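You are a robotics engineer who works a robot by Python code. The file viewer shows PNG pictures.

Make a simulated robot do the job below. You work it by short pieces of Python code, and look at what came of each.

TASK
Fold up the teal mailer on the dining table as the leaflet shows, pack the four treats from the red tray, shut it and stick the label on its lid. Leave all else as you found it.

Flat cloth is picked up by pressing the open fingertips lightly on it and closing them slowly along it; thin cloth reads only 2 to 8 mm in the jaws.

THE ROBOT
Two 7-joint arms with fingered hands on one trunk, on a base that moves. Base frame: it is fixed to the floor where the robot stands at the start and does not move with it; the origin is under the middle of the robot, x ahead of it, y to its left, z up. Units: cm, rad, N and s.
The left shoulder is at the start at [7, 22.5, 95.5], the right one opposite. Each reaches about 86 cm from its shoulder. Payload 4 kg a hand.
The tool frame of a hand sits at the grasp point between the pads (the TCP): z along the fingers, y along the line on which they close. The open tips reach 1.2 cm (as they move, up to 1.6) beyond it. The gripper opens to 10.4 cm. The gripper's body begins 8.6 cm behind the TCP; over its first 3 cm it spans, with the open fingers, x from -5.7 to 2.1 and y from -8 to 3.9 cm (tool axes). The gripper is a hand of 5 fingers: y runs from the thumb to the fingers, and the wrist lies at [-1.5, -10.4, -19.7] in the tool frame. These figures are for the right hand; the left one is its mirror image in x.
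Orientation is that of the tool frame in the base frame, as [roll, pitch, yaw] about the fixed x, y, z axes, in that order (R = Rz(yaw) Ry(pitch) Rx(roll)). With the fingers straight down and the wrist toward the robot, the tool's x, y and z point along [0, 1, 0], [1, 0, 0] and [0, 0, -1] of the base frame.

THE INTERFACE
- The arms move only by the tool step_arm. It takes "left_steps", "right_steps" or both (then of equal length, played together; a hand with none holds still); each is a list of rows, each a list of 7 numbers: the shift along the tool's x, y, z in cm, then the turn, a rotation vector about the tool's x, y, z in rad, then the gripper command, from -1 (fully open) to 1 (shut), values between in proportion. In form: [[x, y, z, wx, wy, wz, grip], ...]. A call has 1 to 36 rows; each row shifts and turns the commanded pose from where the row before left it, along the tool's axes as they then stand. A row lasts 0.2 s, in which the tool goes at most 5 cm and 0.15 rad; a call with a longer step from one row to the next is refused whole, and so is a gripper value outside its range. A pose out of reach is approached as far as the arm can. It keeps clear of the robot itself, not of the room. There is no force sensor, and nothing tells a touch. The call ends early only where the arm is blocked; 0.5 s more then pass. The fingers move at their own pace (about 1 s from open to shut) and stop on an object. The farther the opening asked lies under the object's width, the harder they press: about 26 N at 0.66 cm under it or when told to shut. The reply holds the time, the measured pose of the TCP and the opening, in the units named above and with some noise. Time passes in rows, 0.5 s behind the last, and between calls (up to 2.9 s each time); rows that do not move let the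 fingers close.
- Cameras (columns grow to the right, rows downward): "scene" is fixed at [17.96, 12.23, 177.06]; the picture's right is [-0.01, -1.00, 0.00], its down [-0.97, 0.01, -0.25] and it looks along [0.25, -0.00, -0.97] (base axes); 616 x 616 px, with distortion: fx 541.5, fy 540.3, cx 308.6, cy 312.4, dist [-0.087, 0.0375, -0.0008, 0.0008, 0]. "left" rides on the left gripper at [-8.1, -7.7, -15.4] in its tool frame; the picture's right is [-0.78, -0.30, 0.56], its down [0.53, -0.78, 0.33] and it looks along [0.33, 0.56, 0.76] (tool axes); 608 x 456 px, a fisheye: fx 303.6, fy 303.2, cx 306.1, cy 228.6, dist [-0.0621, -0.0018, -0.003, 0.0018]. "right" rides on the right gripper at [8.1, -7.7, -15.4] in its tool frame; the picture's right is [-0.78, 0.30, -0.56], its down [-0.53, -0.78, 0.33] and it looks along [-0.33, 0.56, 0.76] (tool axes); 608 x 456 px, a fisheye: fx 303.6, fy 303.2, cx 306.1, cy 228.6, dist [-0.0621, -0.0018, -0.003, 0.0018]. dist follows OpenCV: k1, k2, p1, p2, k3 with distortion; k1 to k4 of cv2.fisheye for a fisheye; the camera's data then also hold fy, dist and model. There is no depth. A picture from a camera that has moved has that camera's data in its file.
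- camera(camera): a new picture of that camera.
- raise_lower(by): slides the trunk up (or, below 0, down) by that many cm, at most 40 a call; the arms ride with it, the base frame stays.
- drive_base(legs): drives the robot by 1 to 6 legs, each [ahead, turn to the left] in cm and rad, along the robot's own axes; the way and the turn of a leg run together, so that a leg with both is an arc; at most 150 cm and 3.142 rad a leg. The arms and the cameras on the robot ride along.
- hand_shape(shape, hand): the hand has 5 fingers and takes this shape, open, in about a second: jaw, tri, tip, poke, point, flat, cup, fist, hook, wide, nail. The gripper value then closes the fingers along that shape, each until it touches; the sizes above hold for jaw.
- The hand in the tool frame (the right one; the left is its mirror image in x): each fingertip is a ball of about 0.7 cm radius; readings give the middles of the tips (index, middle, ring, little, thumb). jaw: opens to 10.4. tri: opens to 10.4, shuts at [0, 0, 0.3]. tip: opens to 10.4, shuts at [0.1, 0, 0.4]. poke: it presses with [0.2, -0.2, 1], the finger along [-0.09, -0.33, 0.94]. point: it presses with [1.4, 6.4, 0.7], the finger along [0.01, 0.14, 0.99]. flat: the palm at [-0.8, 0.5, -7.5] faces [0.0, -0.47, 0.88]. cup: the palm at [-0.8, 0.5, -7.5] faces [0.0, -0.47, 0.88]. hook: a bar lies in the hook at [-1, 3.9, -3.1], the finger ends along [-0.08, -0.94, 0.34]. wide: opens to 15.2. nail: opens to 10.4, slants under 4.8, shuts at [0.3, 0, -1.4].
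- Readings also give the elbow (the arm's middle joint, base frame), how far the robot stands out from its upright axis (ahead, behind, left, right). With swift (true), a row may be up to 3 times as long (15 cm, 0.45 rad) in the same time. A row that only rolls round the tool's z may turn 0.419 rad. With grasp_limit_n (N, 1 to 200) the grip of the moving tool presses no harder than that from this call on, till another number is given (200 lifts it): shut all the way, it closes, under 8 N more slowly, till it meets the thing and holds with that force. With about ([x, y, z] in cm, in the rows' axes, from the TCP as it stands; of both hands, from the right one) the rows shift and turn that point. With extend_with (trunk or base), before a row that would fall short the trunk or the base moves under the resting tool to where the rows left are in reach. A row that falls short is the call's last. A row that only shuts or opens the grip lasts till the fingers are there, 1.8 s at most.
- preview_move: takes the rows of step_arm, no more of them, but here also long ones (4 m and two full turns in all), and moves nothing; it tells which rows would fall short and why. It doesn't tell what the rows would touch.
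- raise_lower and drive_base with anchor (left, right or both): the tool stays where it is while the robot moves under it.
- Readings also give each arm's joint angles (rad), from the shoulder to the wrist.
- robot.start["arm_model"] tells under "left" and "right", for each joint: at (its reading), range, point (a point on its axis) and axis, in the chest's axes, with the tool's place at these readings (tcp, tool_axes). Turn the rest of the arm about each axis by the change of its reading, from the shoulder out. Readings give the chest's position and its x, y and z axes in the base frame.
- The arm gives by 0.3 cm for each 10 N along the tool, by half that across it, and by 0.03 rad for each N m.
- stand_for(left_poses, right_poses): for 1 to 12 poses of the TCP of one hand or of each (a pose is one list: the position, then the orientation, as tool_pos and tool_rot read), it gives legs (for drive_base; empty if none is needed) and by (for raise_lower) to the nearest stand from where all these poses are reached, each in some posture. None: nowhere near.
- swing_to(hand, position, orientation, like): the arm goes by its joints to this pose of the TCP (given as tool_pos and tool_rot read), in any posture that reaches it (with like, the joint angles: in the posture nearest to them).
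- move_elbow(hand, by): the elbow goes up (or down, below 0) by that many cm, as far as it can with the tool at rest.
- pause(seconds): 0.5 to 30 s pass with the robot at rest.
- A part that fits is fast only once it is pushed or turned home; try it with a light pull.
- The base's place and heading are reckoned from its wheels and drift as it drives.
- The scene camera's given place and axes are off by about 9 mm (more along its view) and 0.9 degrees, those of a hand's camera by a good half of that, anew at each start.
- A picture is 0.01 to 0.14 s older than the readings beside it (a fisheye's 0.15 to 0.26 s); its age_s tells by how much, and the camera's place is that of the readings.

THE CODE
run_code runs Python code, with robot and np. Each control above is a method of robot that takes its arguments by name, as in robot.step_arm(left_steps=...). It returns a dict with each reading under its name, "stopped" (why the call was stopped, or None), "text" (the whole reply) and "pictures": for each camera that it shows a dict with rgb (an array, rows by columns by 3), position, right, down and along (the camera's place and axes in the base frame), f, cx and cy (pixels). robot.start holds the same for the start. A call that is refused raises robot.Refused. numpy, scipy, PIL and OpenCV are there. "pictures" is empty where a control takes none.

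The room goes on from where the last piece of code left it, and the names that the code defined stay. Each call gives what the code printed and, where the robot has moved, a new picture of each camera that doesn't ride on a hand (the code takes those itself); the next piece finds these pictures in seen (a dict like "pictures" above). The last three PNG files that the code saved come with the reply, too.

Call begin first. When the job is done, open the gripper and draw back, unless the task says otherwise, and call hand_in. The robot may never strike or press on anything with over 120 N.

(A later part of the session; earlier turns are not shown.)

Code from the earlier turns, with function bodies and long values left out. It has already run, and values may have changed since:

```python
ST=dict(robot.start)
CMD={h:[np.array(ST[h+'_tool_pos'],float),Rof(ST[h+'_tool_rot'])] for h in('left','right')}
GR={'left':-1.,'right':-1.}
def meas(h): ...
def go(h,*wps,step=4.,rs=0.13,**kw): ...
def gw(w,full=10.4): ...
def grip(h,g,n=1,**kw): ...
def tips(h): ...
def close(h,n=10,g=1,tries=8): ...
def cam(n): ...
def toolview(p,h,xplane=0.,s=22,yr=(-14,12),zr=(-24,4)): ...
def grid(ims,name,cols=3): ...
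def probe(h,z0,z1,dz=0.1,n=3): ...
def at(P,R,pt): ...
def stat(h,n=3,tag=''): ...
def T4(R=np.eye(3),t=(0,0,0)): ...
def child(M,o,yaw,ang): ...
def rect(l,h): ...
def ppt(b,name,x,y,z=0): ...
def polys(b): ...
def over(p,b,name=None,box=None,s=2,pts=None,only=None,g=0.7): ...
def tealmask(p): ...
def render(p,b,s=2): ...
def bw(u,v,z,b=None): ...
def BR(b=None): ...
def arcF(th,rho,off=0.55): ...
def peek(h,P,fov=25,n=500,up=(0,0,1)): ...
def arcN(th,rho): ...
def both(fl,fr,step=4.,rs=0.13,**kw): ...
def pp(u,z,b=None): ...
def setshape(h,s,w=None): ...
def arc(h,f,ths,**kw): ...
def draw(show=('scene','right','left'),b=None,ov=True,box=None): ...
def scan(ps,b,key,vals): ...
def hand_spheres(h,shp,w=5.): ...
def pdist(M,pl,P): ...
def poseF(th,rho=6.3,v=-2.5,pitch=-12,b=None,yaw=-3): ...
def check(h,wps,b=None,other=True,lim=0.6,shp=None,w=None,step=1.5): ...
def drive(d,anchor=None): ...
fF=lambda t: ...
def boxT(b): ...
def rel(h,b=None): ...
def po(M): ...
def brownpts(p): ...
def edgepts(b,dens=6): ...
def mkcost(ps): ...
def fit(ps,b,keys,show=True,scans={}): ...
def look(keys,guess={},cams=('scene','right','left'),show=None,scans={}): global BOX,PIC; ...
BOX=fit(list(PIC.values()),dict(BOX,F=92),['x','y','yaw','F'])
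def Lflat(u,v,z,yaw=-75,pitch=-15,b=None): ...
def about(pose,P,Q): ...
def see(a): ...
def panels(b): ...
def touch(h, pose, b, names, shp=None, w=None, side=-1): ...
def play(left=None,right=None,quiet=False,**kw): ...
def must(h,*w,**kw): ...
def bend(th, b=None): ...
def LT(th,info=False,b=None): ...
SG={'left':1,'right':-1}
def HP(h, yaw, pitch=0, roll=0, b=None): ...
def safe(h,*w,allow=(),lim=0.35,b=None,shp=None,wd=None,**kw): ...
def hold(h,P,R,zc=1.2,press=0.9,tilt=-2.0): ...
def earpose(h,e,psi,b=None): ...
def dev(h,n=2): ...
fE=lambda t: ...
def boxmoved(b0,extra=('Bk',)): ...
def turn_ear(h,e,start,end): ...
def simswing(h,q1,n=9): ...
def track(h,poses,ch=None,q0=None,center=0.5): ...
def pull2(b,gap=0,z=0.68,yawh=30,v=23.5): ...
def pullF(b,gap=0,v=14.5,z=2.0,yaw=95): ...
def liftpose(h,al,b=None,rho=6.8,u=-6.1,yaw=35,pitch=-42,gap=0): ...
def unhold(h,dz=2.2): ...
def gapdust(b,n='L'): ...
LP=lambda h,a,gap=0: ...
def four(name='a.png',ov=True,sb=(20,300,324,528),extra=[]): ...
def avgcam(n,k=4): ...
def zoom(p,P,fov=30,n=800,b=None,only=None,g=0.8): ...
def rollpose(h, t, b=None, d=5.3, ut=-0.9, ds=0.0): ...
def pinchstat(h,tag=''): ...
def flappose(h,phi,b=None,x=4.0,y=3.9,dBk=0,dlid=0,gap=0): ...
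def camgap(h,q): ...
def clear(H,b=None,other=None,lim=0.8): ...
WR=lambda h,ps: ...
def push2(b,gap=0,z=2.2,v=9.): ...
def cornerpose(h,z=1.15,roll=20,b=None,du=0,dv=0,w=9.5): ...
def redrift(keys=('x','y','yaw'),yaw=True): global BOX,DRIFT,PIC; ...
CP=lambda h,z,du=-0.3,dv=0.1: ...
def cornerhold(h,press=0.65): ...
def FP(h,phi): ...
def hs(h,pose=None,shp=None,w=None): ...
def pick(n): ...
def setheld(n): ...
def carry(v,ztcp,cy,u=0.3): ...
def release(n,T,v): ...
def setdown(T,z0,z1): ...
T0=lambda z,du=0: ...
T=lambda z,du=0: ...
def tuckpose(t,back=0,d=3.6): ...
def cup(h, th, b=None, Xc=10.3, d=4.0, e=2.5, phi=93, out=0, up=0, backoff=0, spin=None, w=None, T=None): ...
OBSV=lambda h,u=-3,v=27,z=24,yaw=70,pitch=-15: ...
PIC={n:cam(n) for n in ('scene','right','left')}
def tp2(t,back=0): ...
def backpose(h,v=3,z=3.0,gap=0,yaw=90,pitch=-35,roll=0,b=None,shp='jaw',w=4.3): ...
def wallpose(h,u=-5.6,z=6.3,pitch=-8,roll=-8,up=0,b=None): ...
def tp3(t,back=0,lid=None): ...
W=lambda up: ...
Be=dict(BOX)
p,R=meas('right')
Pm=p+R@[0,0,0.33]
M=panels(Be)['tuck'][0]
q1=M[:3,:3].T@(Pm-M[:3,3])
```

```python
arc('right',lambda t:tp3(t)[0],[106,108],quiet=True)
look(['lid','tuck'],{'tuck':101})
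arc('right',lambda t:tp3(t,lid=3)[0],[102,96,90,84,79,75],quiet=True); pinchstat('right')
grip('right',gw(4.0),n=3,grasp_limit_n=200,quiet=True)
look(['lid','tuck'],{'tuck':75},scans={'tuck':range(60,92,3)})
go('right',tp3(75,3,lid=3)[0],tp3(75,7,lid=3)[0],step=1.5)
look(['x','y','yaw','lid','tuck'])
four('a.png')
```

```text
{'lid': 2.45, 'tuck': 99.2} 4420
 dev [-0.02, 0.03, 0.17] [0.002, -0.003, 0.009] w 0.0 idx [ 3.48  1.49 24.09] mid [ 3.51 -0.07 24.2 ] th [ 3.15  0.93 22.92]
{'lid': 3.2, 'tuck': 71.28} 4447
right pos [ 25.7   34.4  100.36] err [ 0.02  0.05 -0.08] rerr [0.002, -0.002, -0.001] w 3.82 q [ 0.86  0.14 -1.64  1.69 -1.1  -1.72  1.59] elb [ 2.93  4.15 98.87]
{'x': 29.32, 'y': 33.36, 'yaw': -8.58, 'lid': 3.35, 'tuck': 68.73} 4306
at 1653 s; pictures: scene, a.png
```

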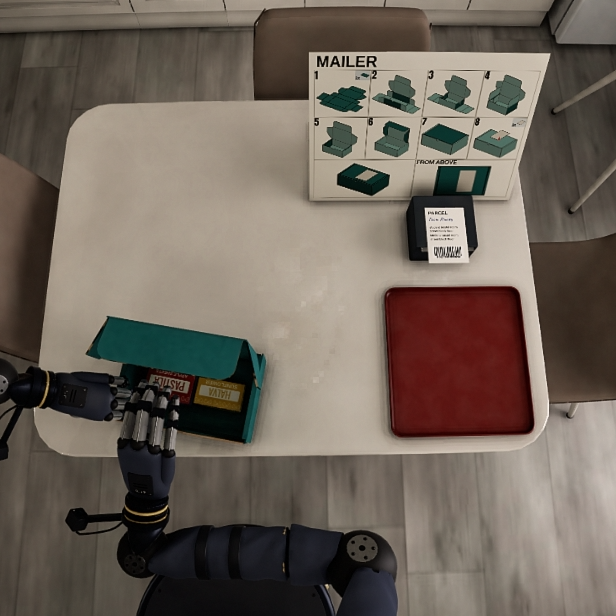

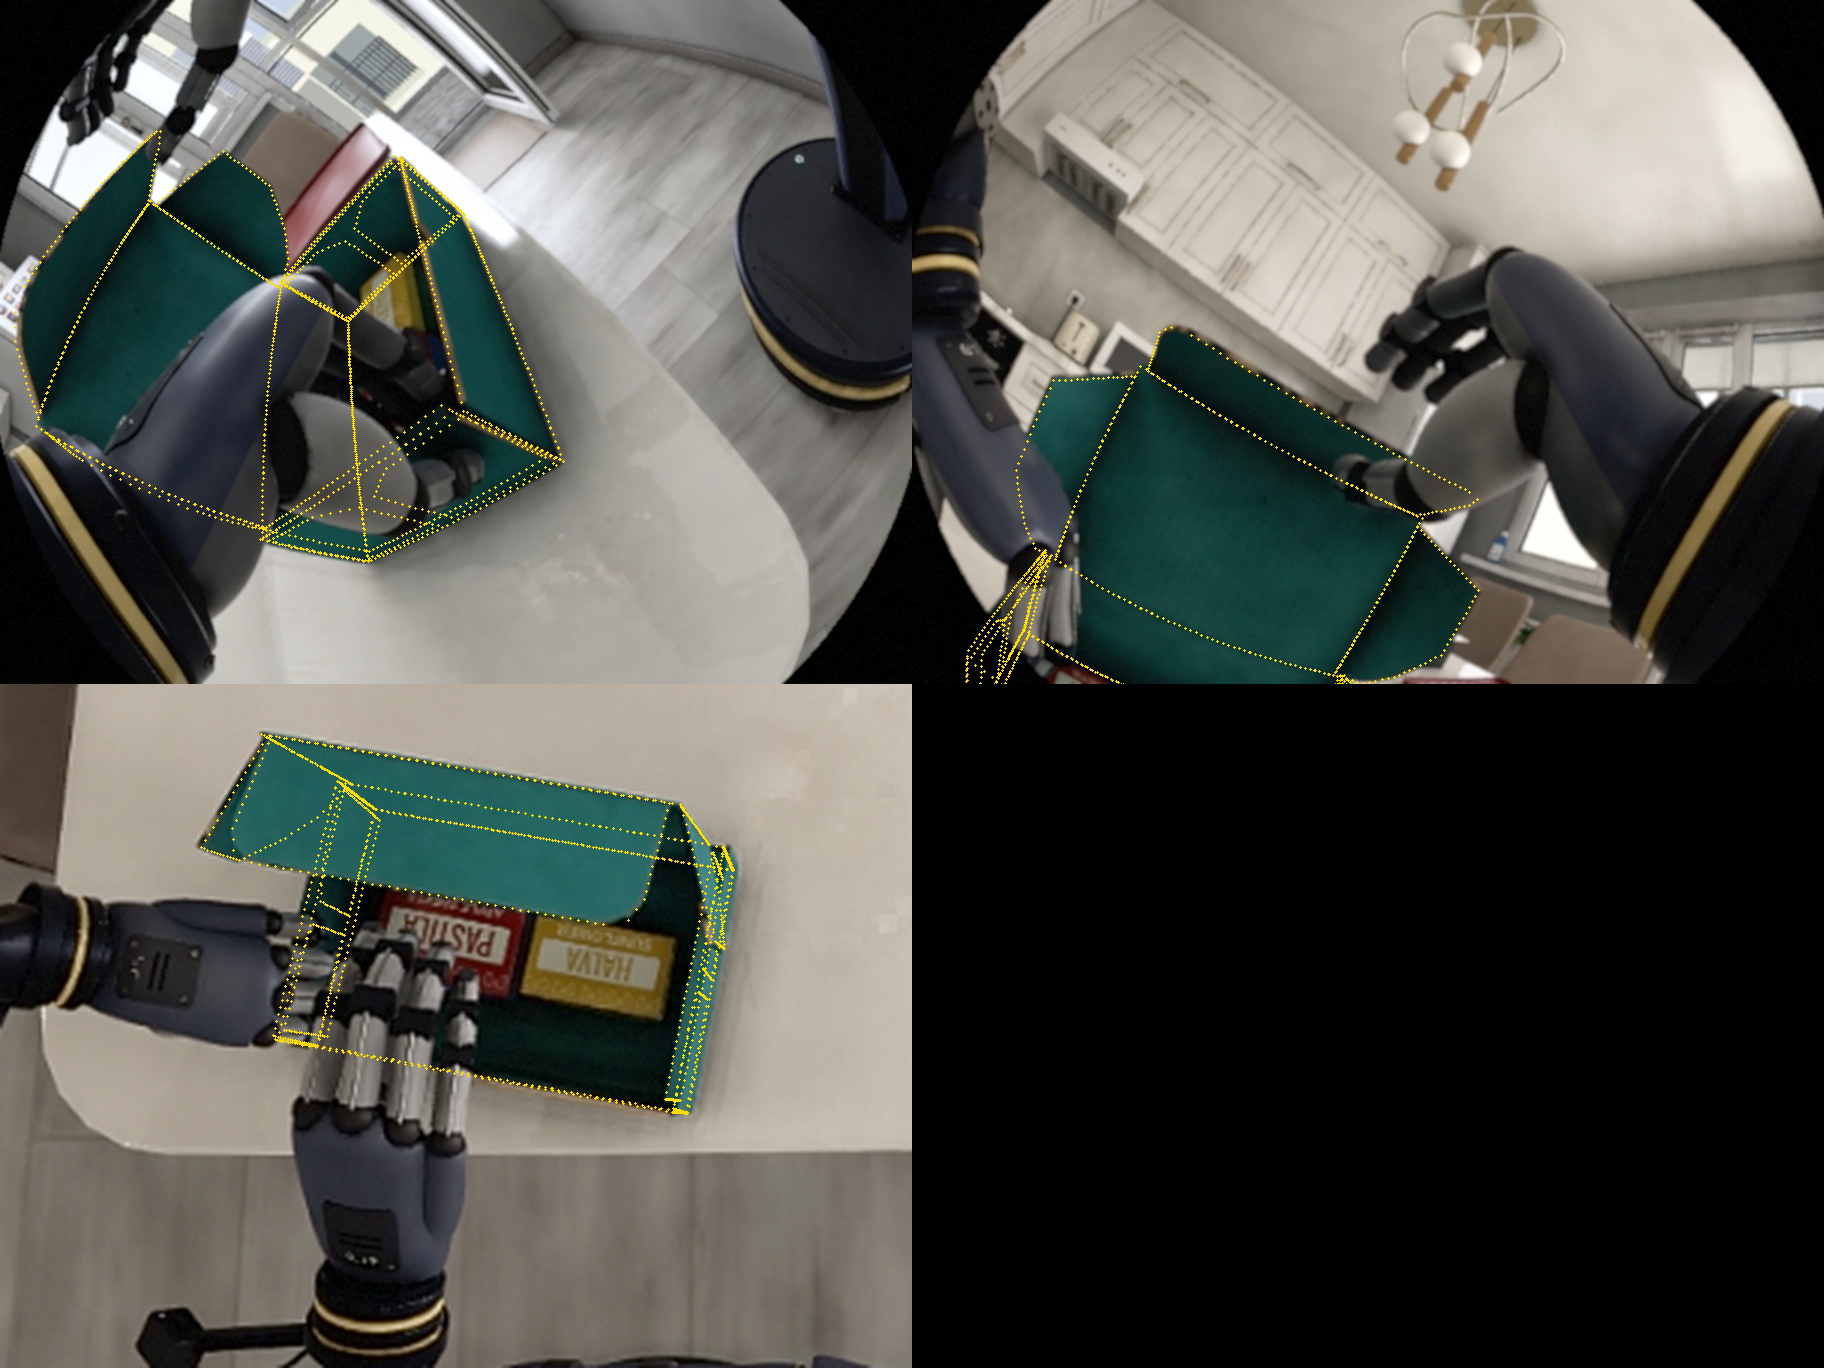

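```python
safe('right',(bw(-8,-14,27),HP('right',15,-55)),quiet=True)
Bt=dict(BOX,x=28.0,y=30.5,yaw=0.3)
safe('right',(bw(-3,-27,24,Bt),HP('right',70,-15,0,Bt)))
p,R=CMD['left']; B0=dict(BOX)
def carry(k):
    b=dict(B0,**{n:B0[n]+k*(Bt[n]-B0[n]) for n in ('x','y','yaw')}); Q=BR(b)@BR(B0).T
    return (bw(0,0,0,b)+Q@(p-bw(0,0,0,B0)),Q@R)
arc('left',carry,np.linspace(0.1,1,10))
look(['x','y','yaw','lid','tuck'],{n:Bt[n] for n in ('x','y','yaw')},scans={'yaw':np.arange(-6,4,1.)})
four('a.png')
```

```text
right pos [25.23  3.45 99.07] err [ 0.09 -0.03  0.02] rerr [-0.001, -0.004, 0.001] w 3.83 q [ 0.86  1.07 -0.75  1.62  1.95 -1.14 -0.93] elb [ -7.71 -21.41 110.51]
left pos [22.05 41.99 81.22] err [0.1  0.07 0.15] rerr [0.005, -0.001, -0.002] w 0.33 q [ 0.67  0.69 -0.89  1.53  1.62 -1.07 -1.19] elb [ -4.69  71.59 100.56]
{'x': 28.59, 'y': 30.76, 'yaw': 3.04, 'lid': 2.36, 'tuck': 69.01} 5025
at 1662 s; pictures: scene, a.png
```

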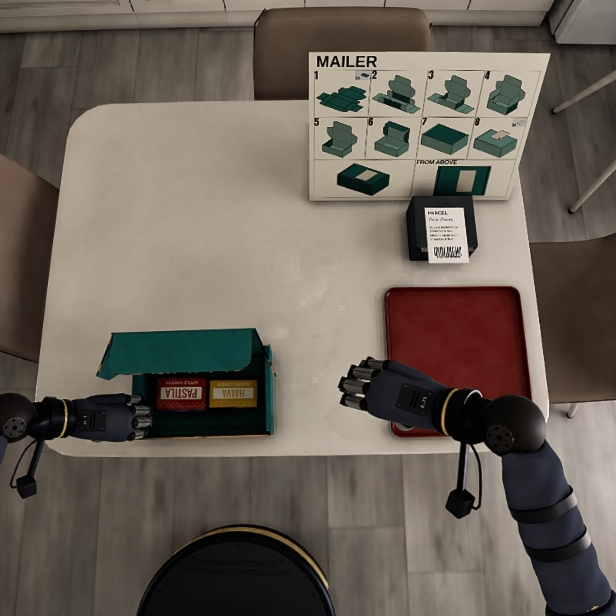

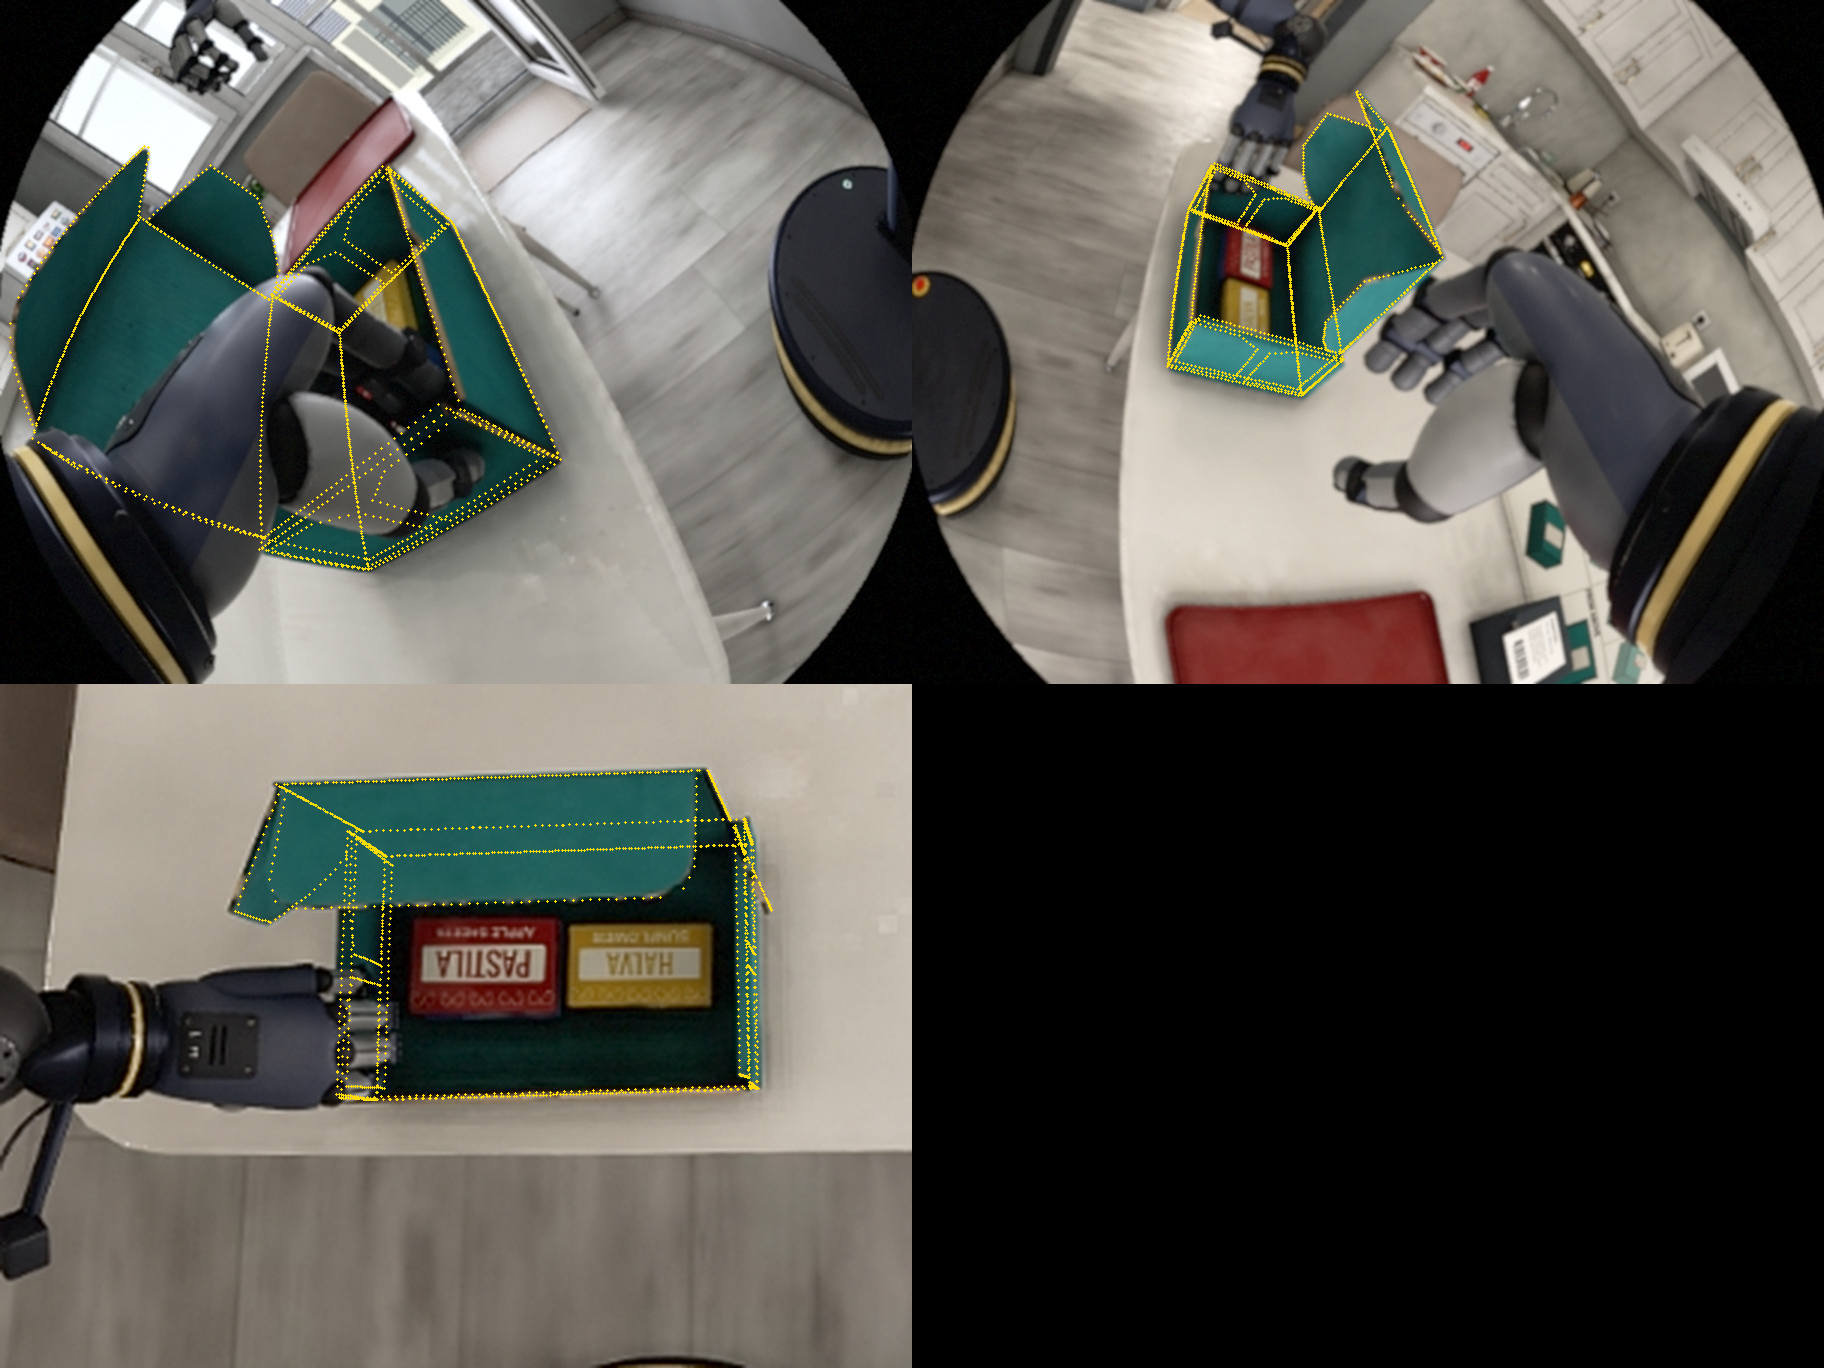

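```python
p,R=CMD['left']; go('left',(p+[0.7,0,0],None),step=0.25,quiet=True)
grip('left',gw(4.3),n=3,grasp_limit_n=200,quiet=True)
p,R=CMD['left']; go('left',(p+[0,0,3.5],None),step=1,quiet=True)
look(['x','y','yaw'],{'yaw':1})
safe('left',(bw(-6,20,16),HP('left',80,-12)),OBSV('left'),quiet=True); grip('right',gw(4.3),n=3,grasp_limit_n=200,quiet=True); safe('right',OBSV('right'),quiet=True)
redrift(yaw=False)
BOX=fit(list(PIC.values()),BOX,['lid','tuck','dL','dR','F'])
four('a.png')
print(ST['left_fingertips'],ST['right_fingertips'])
```

```text
{'x': 29.0, 'y': 30.55, 'yaw': 1.92} 5198
('scene',) {'x': 28.98, 'y': 30.73, 'yaw': 1.94}
('left',) {'x': 28.92, 'y': 30.58, 'yaw': 2.48}
('right',) {'x': 28.75, 'y': 30.24, 'yaw': 2.44}
('left', 'right') {'x': 28.89, 'y': 30.48, 'yaw': 2.2}
DRIFT [ 0.76 -0.45 -0.02]
{'x': 28.86, 'y': 30.48, 'yaw': 1.93} 4871
{'lid': 2.15, 'tuck': 68.77, 'dL': 63.85, 'dR': 68.38, 'F': 87.83} 4848
[[-0.68, 2.98, 0.42], [1.16, 2.84, 0.43], [2.75, 2.77, -0.01], [4.19, 3.07, -1.26], [-0.05, -3.07, 0.27]] [[0.55, 2.79, 0.39], [-1.11, 2.93, 0.34], [-2.82, 2.85, 0.04], [-4.33, 3.16, -1.2], [0.03, -2.91, 0.32]]
at 1670 s; pictures: scene, a.png
```

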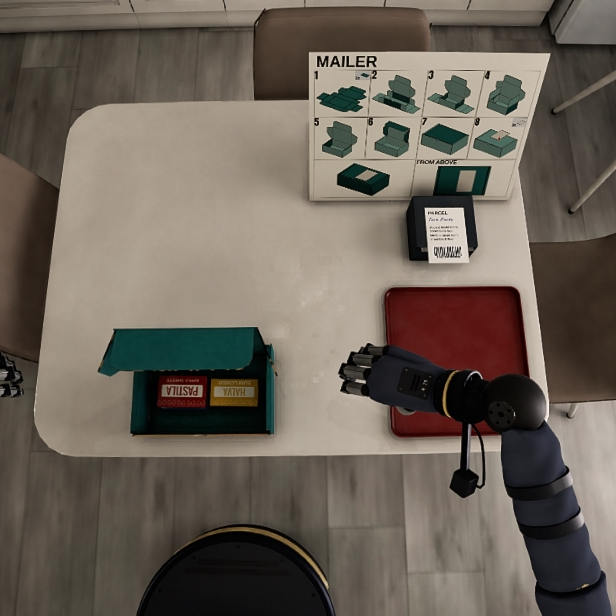

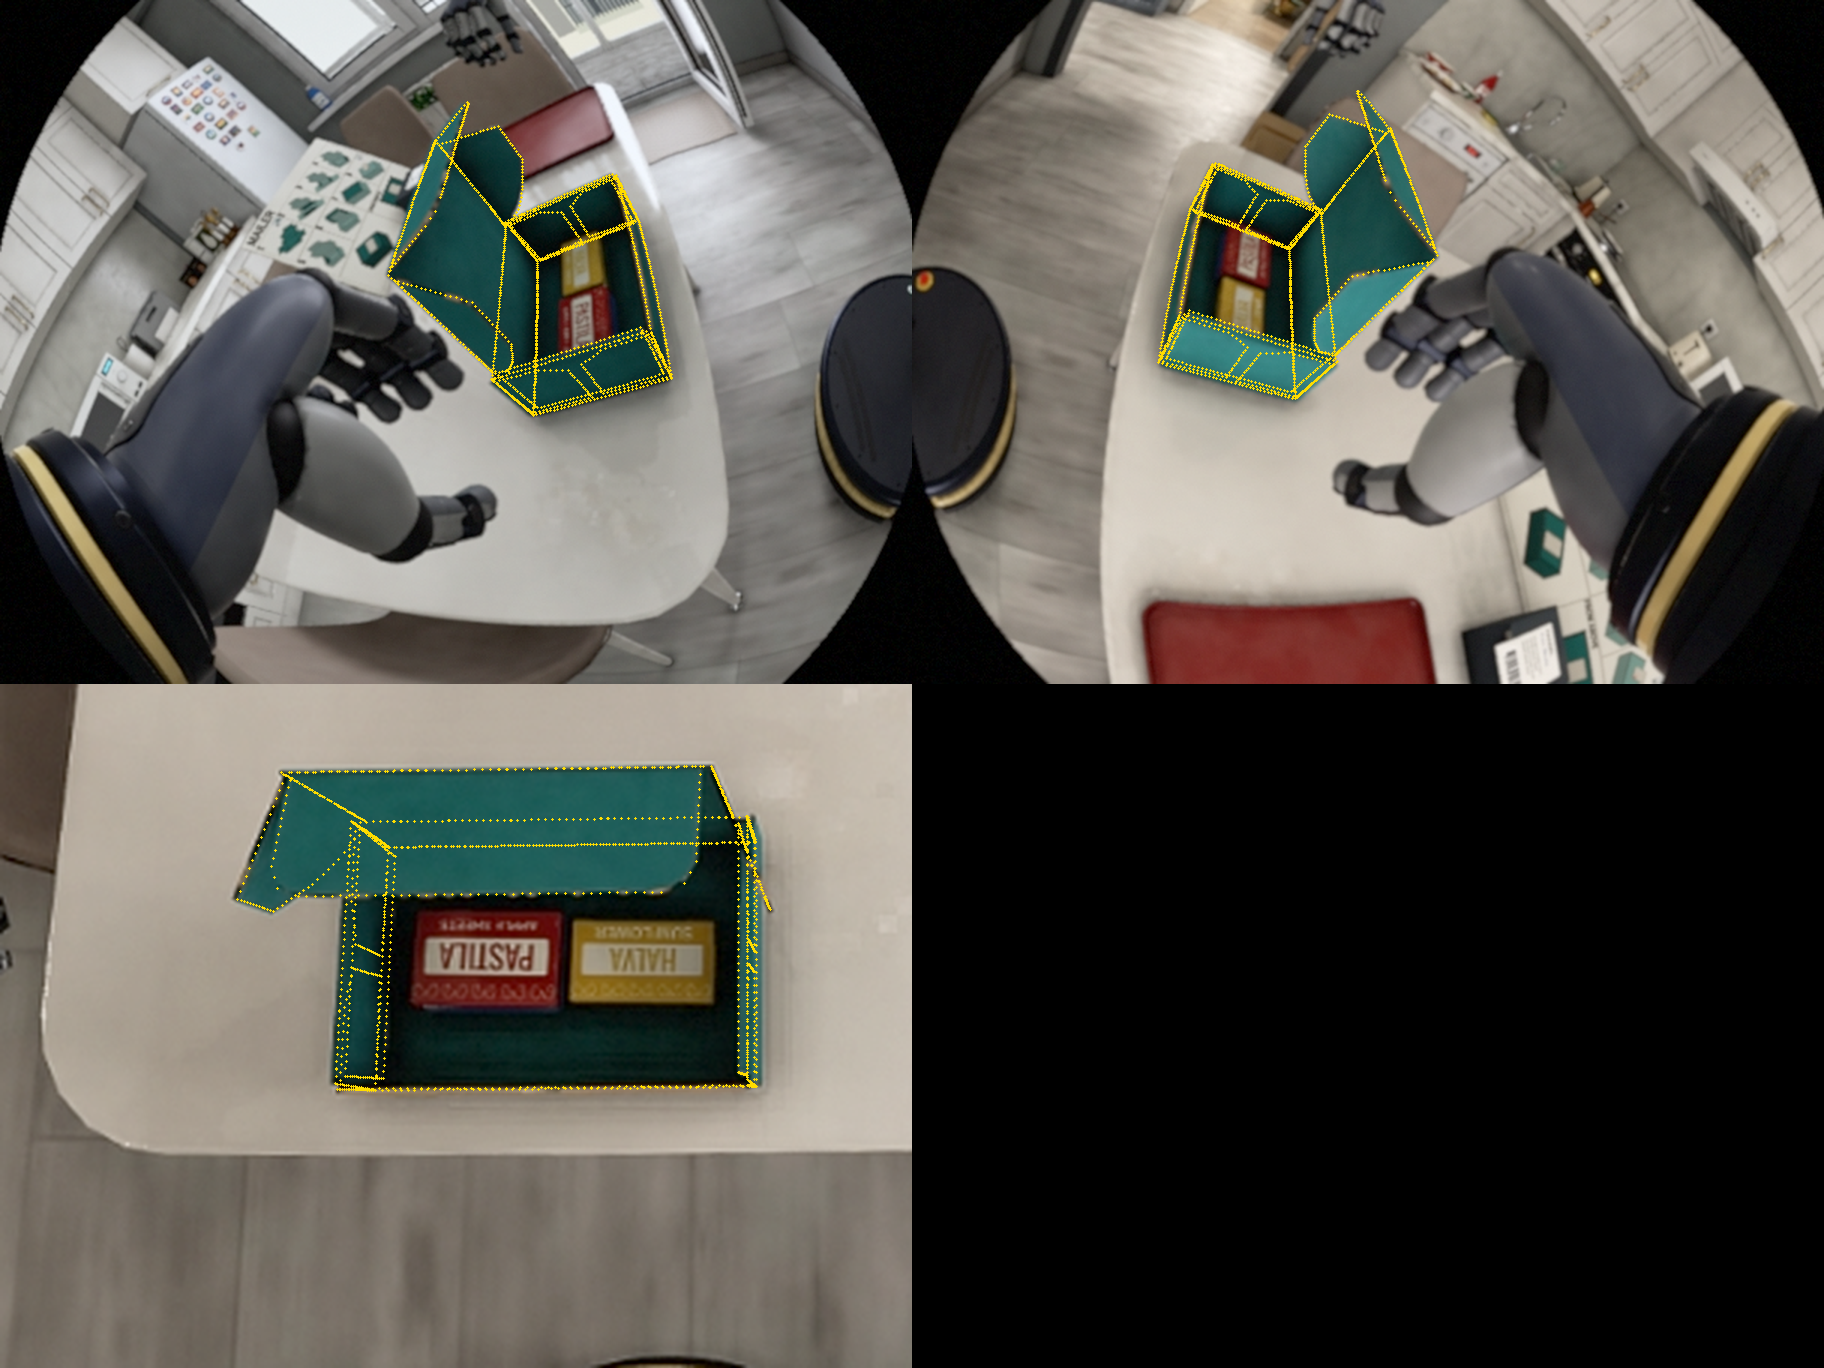

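```python
Be=dict(BOX)
TT={h:np.array([[-SG[h]*0.6,2.88,0.41],[0,-2.98,0.3]]) for h in SG}
def C2(h,th=None,**k): return cup(h,Be['lid'] if th is None else th,Be,spin=-22,T=TT[h],**k)[0]
for h in ('left','right'):
    for k in (dict(out=5,up=7,backoff=0.5),dict(out=3.3,up=3,backoff=0.5),dict(out=3.3,backoff=0.5),dict(out=2.5,backoff=0.5)):
        ps=C2(h,**k); print(h,k,np.round(ps[0],1),clear(hs(h,ps,'jaw',4.35),BOX,None,0.6),round(track(h,[ps,ps])[-1][2],2))
    for th in (2,20,40,55):
        ps=C2(h,th); b=dict(BOX,lid=th,dL=97,dR=97); print('  ',th,clear(hs(h,ps,'jaw',4.35),b,hs('left' if h=='right' else 'right',C2('left' if h=='right' else 'right',th)),0.6),np.round(WR(h,ps)))
```

```text
left {'out': 5, 'up': 7, 'backoff': 0.5} [ 34.6  45.6 100.5] {} 0.91
left {'out': 3.3, 'up': 3, 'backoff': 0.5} [34.8 43.9 96.5] {} 0.96
left {'out': 3.3, 'backoff': 0.5} [34.9 43.9 93.5] {} 0.99
left {'out': 2.5, 'backoff': 0.5} [34.9 43.1 93.5] {'dL:thumb': 0.1} 0.99
   2 {'lid:index': 0.3, 'dL:thumb': -0.1} [ 28.  53. 111.]
   20 {'lid:index': 0.3, 'dL:thumb': -0.1} [ 20.  52. 107.]
   40 {'lid:index': 0.3, 'dL:thumb': -0.1} [ 13.  52. 101.]
   55 {'lid:index': 0.3, 'dL:thumb': -0.1} [ 9. 52. 94.]
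right {'out': 5, 'up': 7, 'backoff': 0.5} [ 35.6  15.7 100.5] {} 0.9
right {'out': 3.3, 'up': 3, 'backoff': 0.5} [35.7 17.5 96.5] {} 0.95
right {'out': 3.3, 'backoff': 0.5} [35.8 17.5 93.5] {} 0.98
right {'out': 2.5, 'backoff': 0.5} [35.8 18.3 93.5] {'dR:thumb': 0.4} 0.98
   2 {'lid:index': 0.3, 'dR:thumb': -0.1} [ 30.   8. 111.]
   20 {'lid:index': 0.3, 'dR:thumb': -0.1} [ 21.   8. 107.]
   40 {'lid:index': 0.3, 'dR:thumb': -0.1} [ 14.   8. 101.]
   55 {'lid:index': 0.3, 'dR:thumb': -0.1} [10.  8. 94.]
at 1670 s; pictures: none, as the robot has not moved
```

```python
for h in ('left','right'):
    safe(h,C2(h,out=8,up=4,backoff=0.5),C2(h,out=4,up=0.5,backoff=0.5),quiet=True)
def pair(**k): return dict(left=C2('left',**k),right=C2('right',**k))
def seq(ks,**kw):
    return play(**{h:[(*C2(h,**k),GR[h]) for k in ks] for h in SG},**kw)
seq([dict(out=o,up=0.5,backoff=0.4) for o in (3.5,3,2.6,2.2,1.8,1.4,1.0)])
look(['x','y','yaw','lid','dL','dR'],{'dL':80,'dR':80},scans={'dL':range(64,100,3),'dR':range(64,100,3)})
four('a.png'); four('b.png',ov=False)
```

```text
left pos [34.76 41.59 94.01] err [-0.1  -0.05  0.04] rerr [-0.001, -0.0, -0.003] w 4.28 q [ 1.02  0.62 -0.95  1.42  1.28 -1.03  0.28] elb [  2.12  69.64 107.43]
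right pos [35.51 19.63 94.02] err [-0.08 -0.12  0.05] rerr [-0.006, 0.002, 0.002] w 4.33 q [ 1.1   0.58 -1.06  1.35  1.36 -1.    0.23] elb [  4.43  -9.71 108.57]
{'x': 29.04, 'y': 30.58, 'yaw': 2.02, 'lid': 1.41, 'dL': 86.57, 'dR': 84.19} 5919
at 1677 s; pictures: scene, a.png, b.png
```

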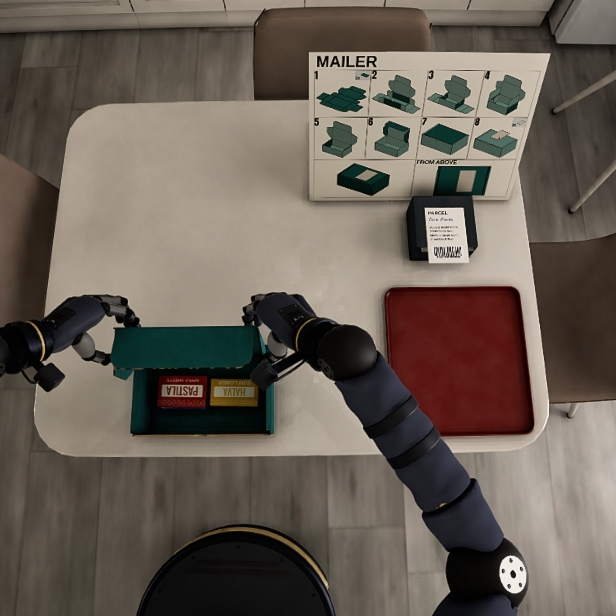

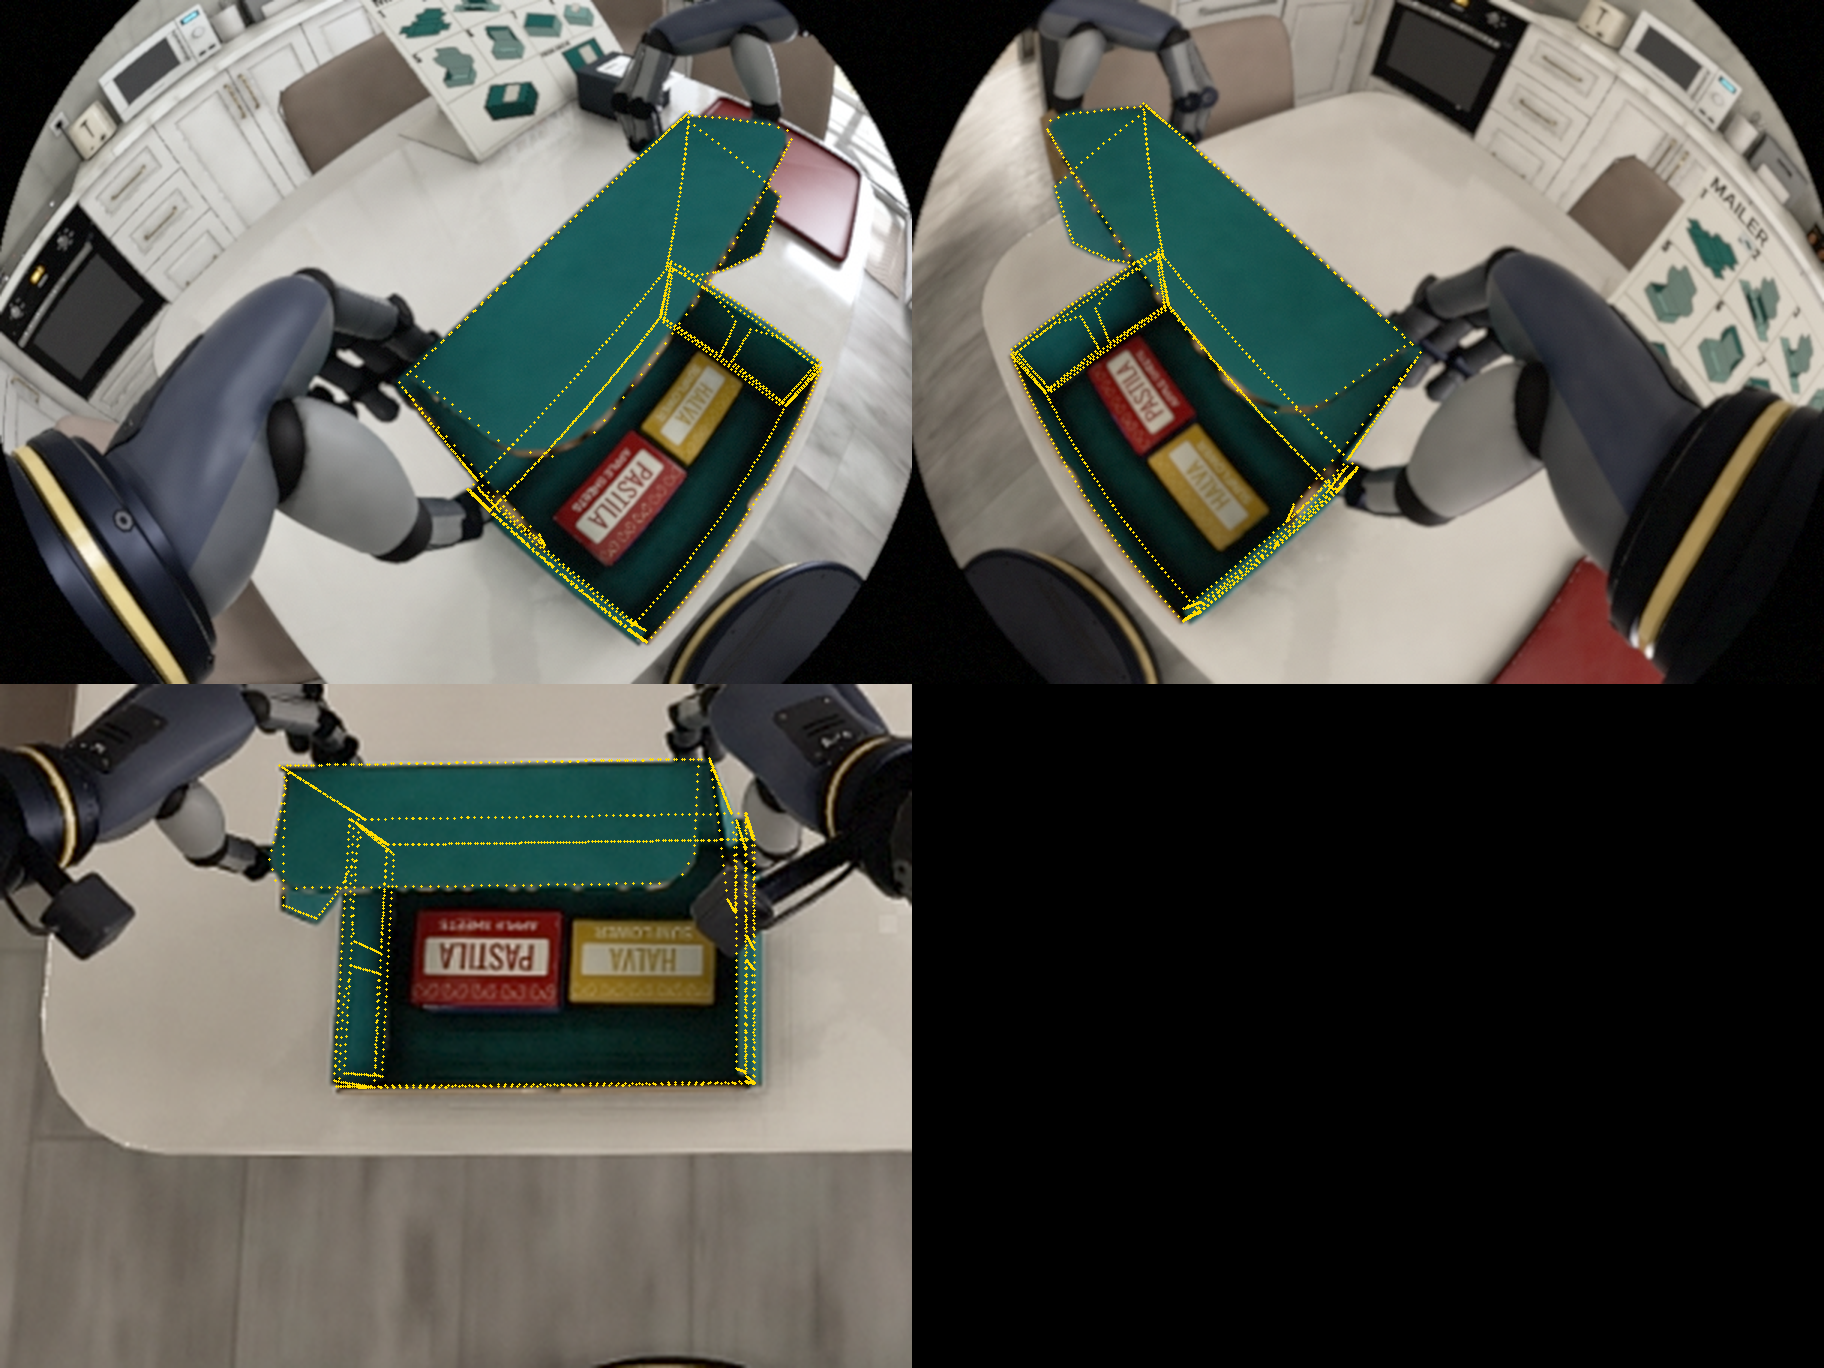

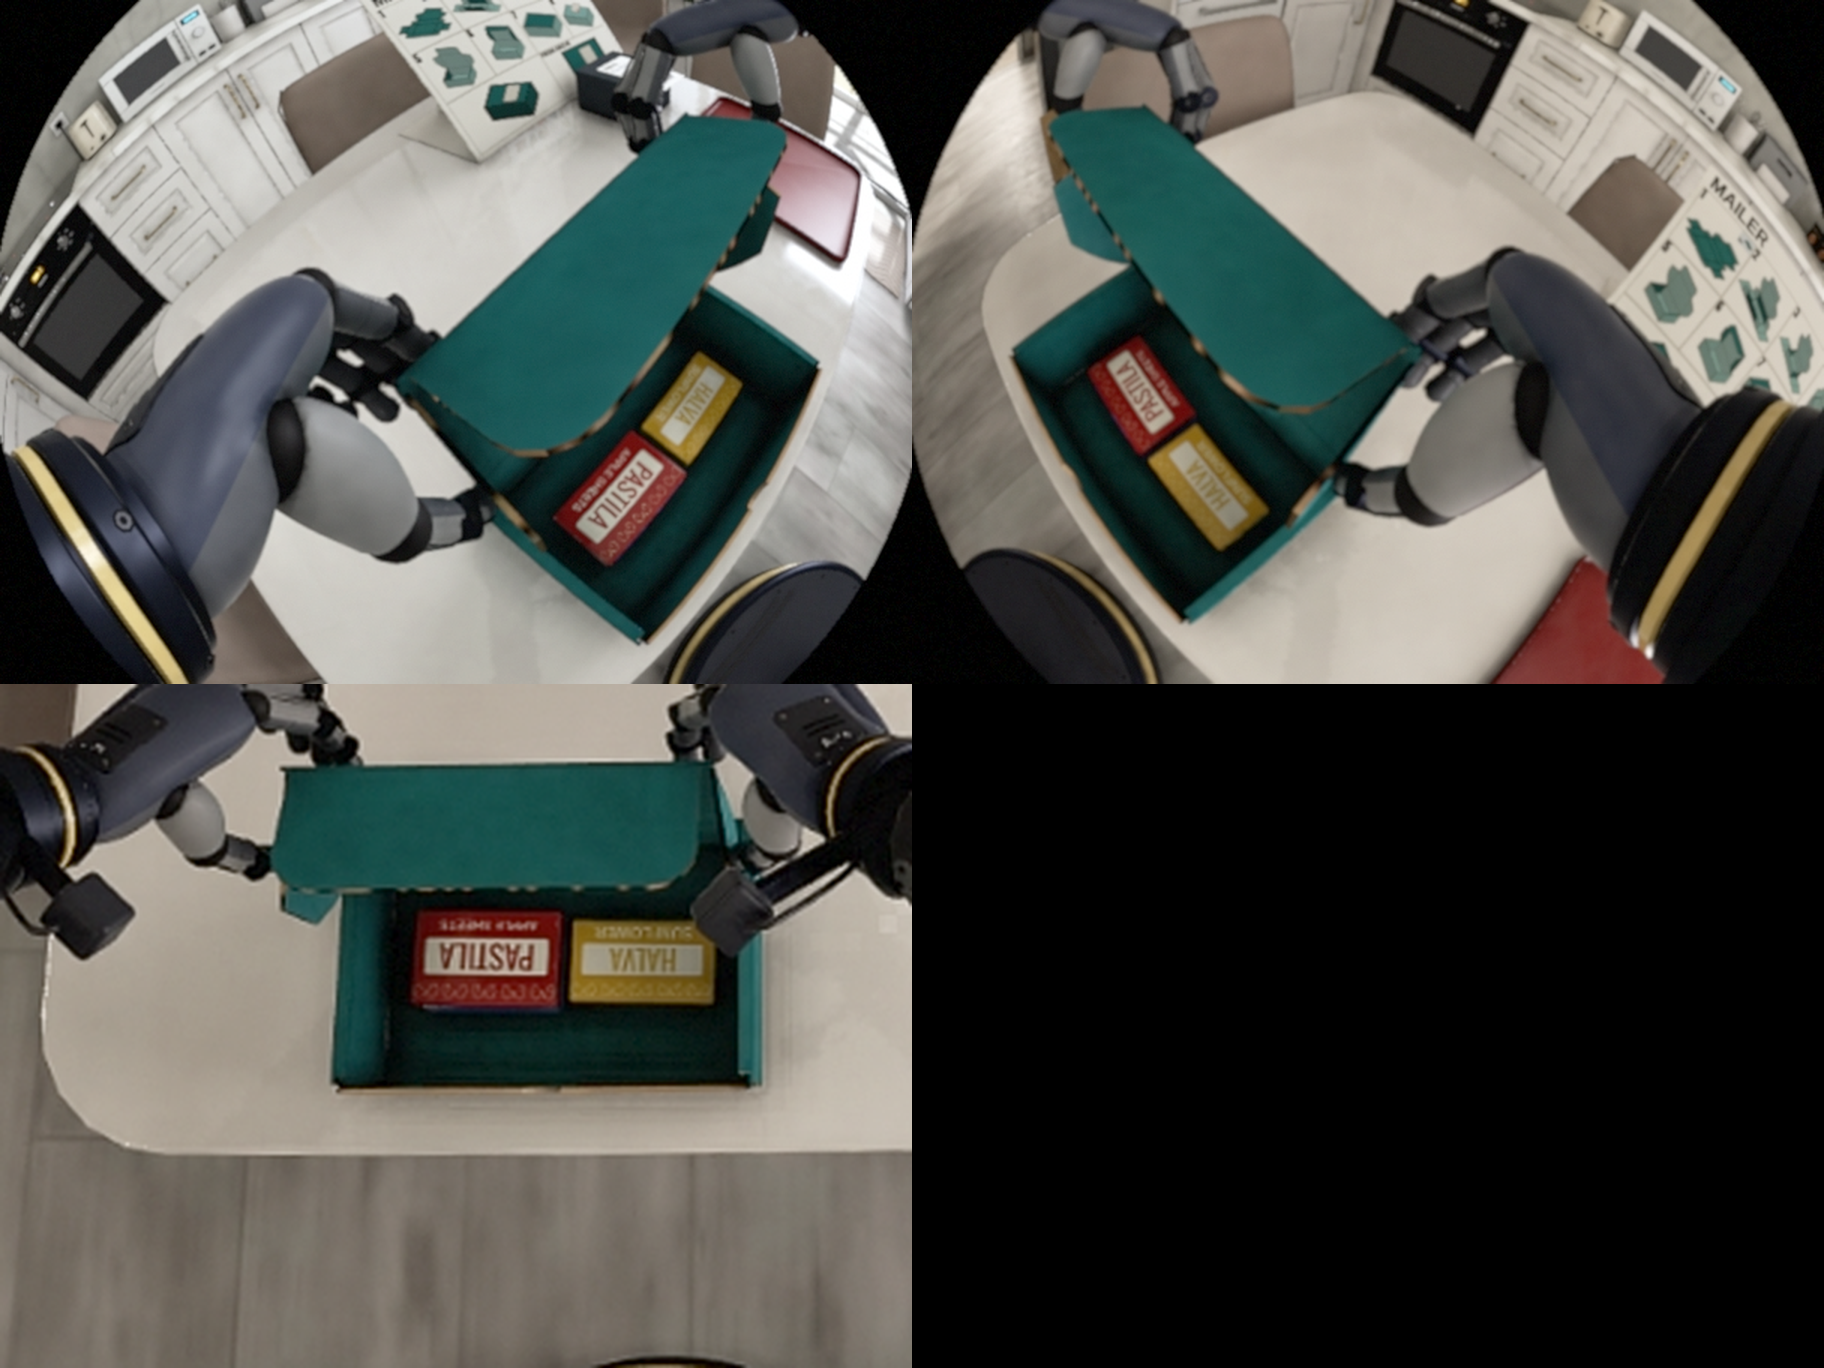

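```python
seq([dict(out=0.7,up=0.45,backoff=0.3),dict(out=0.45,up=0.4,backoff=0.15),dict(out=0.25,up=0.3,backoff=0.)],quiet=True)
seq([dict(th=t,out=0.25,up=u) for t,u in ((4,0.15),(6,0.05),(8,0),(10,-0.05),(12,-0.1),(14,-0.1))])
look(['x','y','yaw','lid','dL','dR'],{'dL':95,'dR':95,'lid':13},scans={'lid':range(4,20,2),'dL':range(84,106,2),'dR':range(84,106,2)})
four('a.png'); four('b.png',ov=False)
```

```text
left pos [32.31 40.71 92.94] err [-0.1  -0.1   0.15] rerr [0.001, 0.001, -0.001] w 4.41 q [ 0.9   0.72 -0.97  1.68  1.04 -0.84  0.42] elb [ -1.33  72.65 105.  ]
right pos [33.06 20.29 92.87] err [-0.04 -0.13  0.08] rerr [-0.001, 0.003, 0.002] w 4.45 q [ 0.99  0.7  -1.09  1.61  1.13 -0.78  0.37] elb [  0.8  -13.08 106.81]
{'x': 29.13, 'y': 30.59, 'yaw': 2.35, 'lid': 13.31, 'dL': 96.94, 'dR': 92.52} 5783
at 1680 s; pictures: scene, a.png, b.png
```

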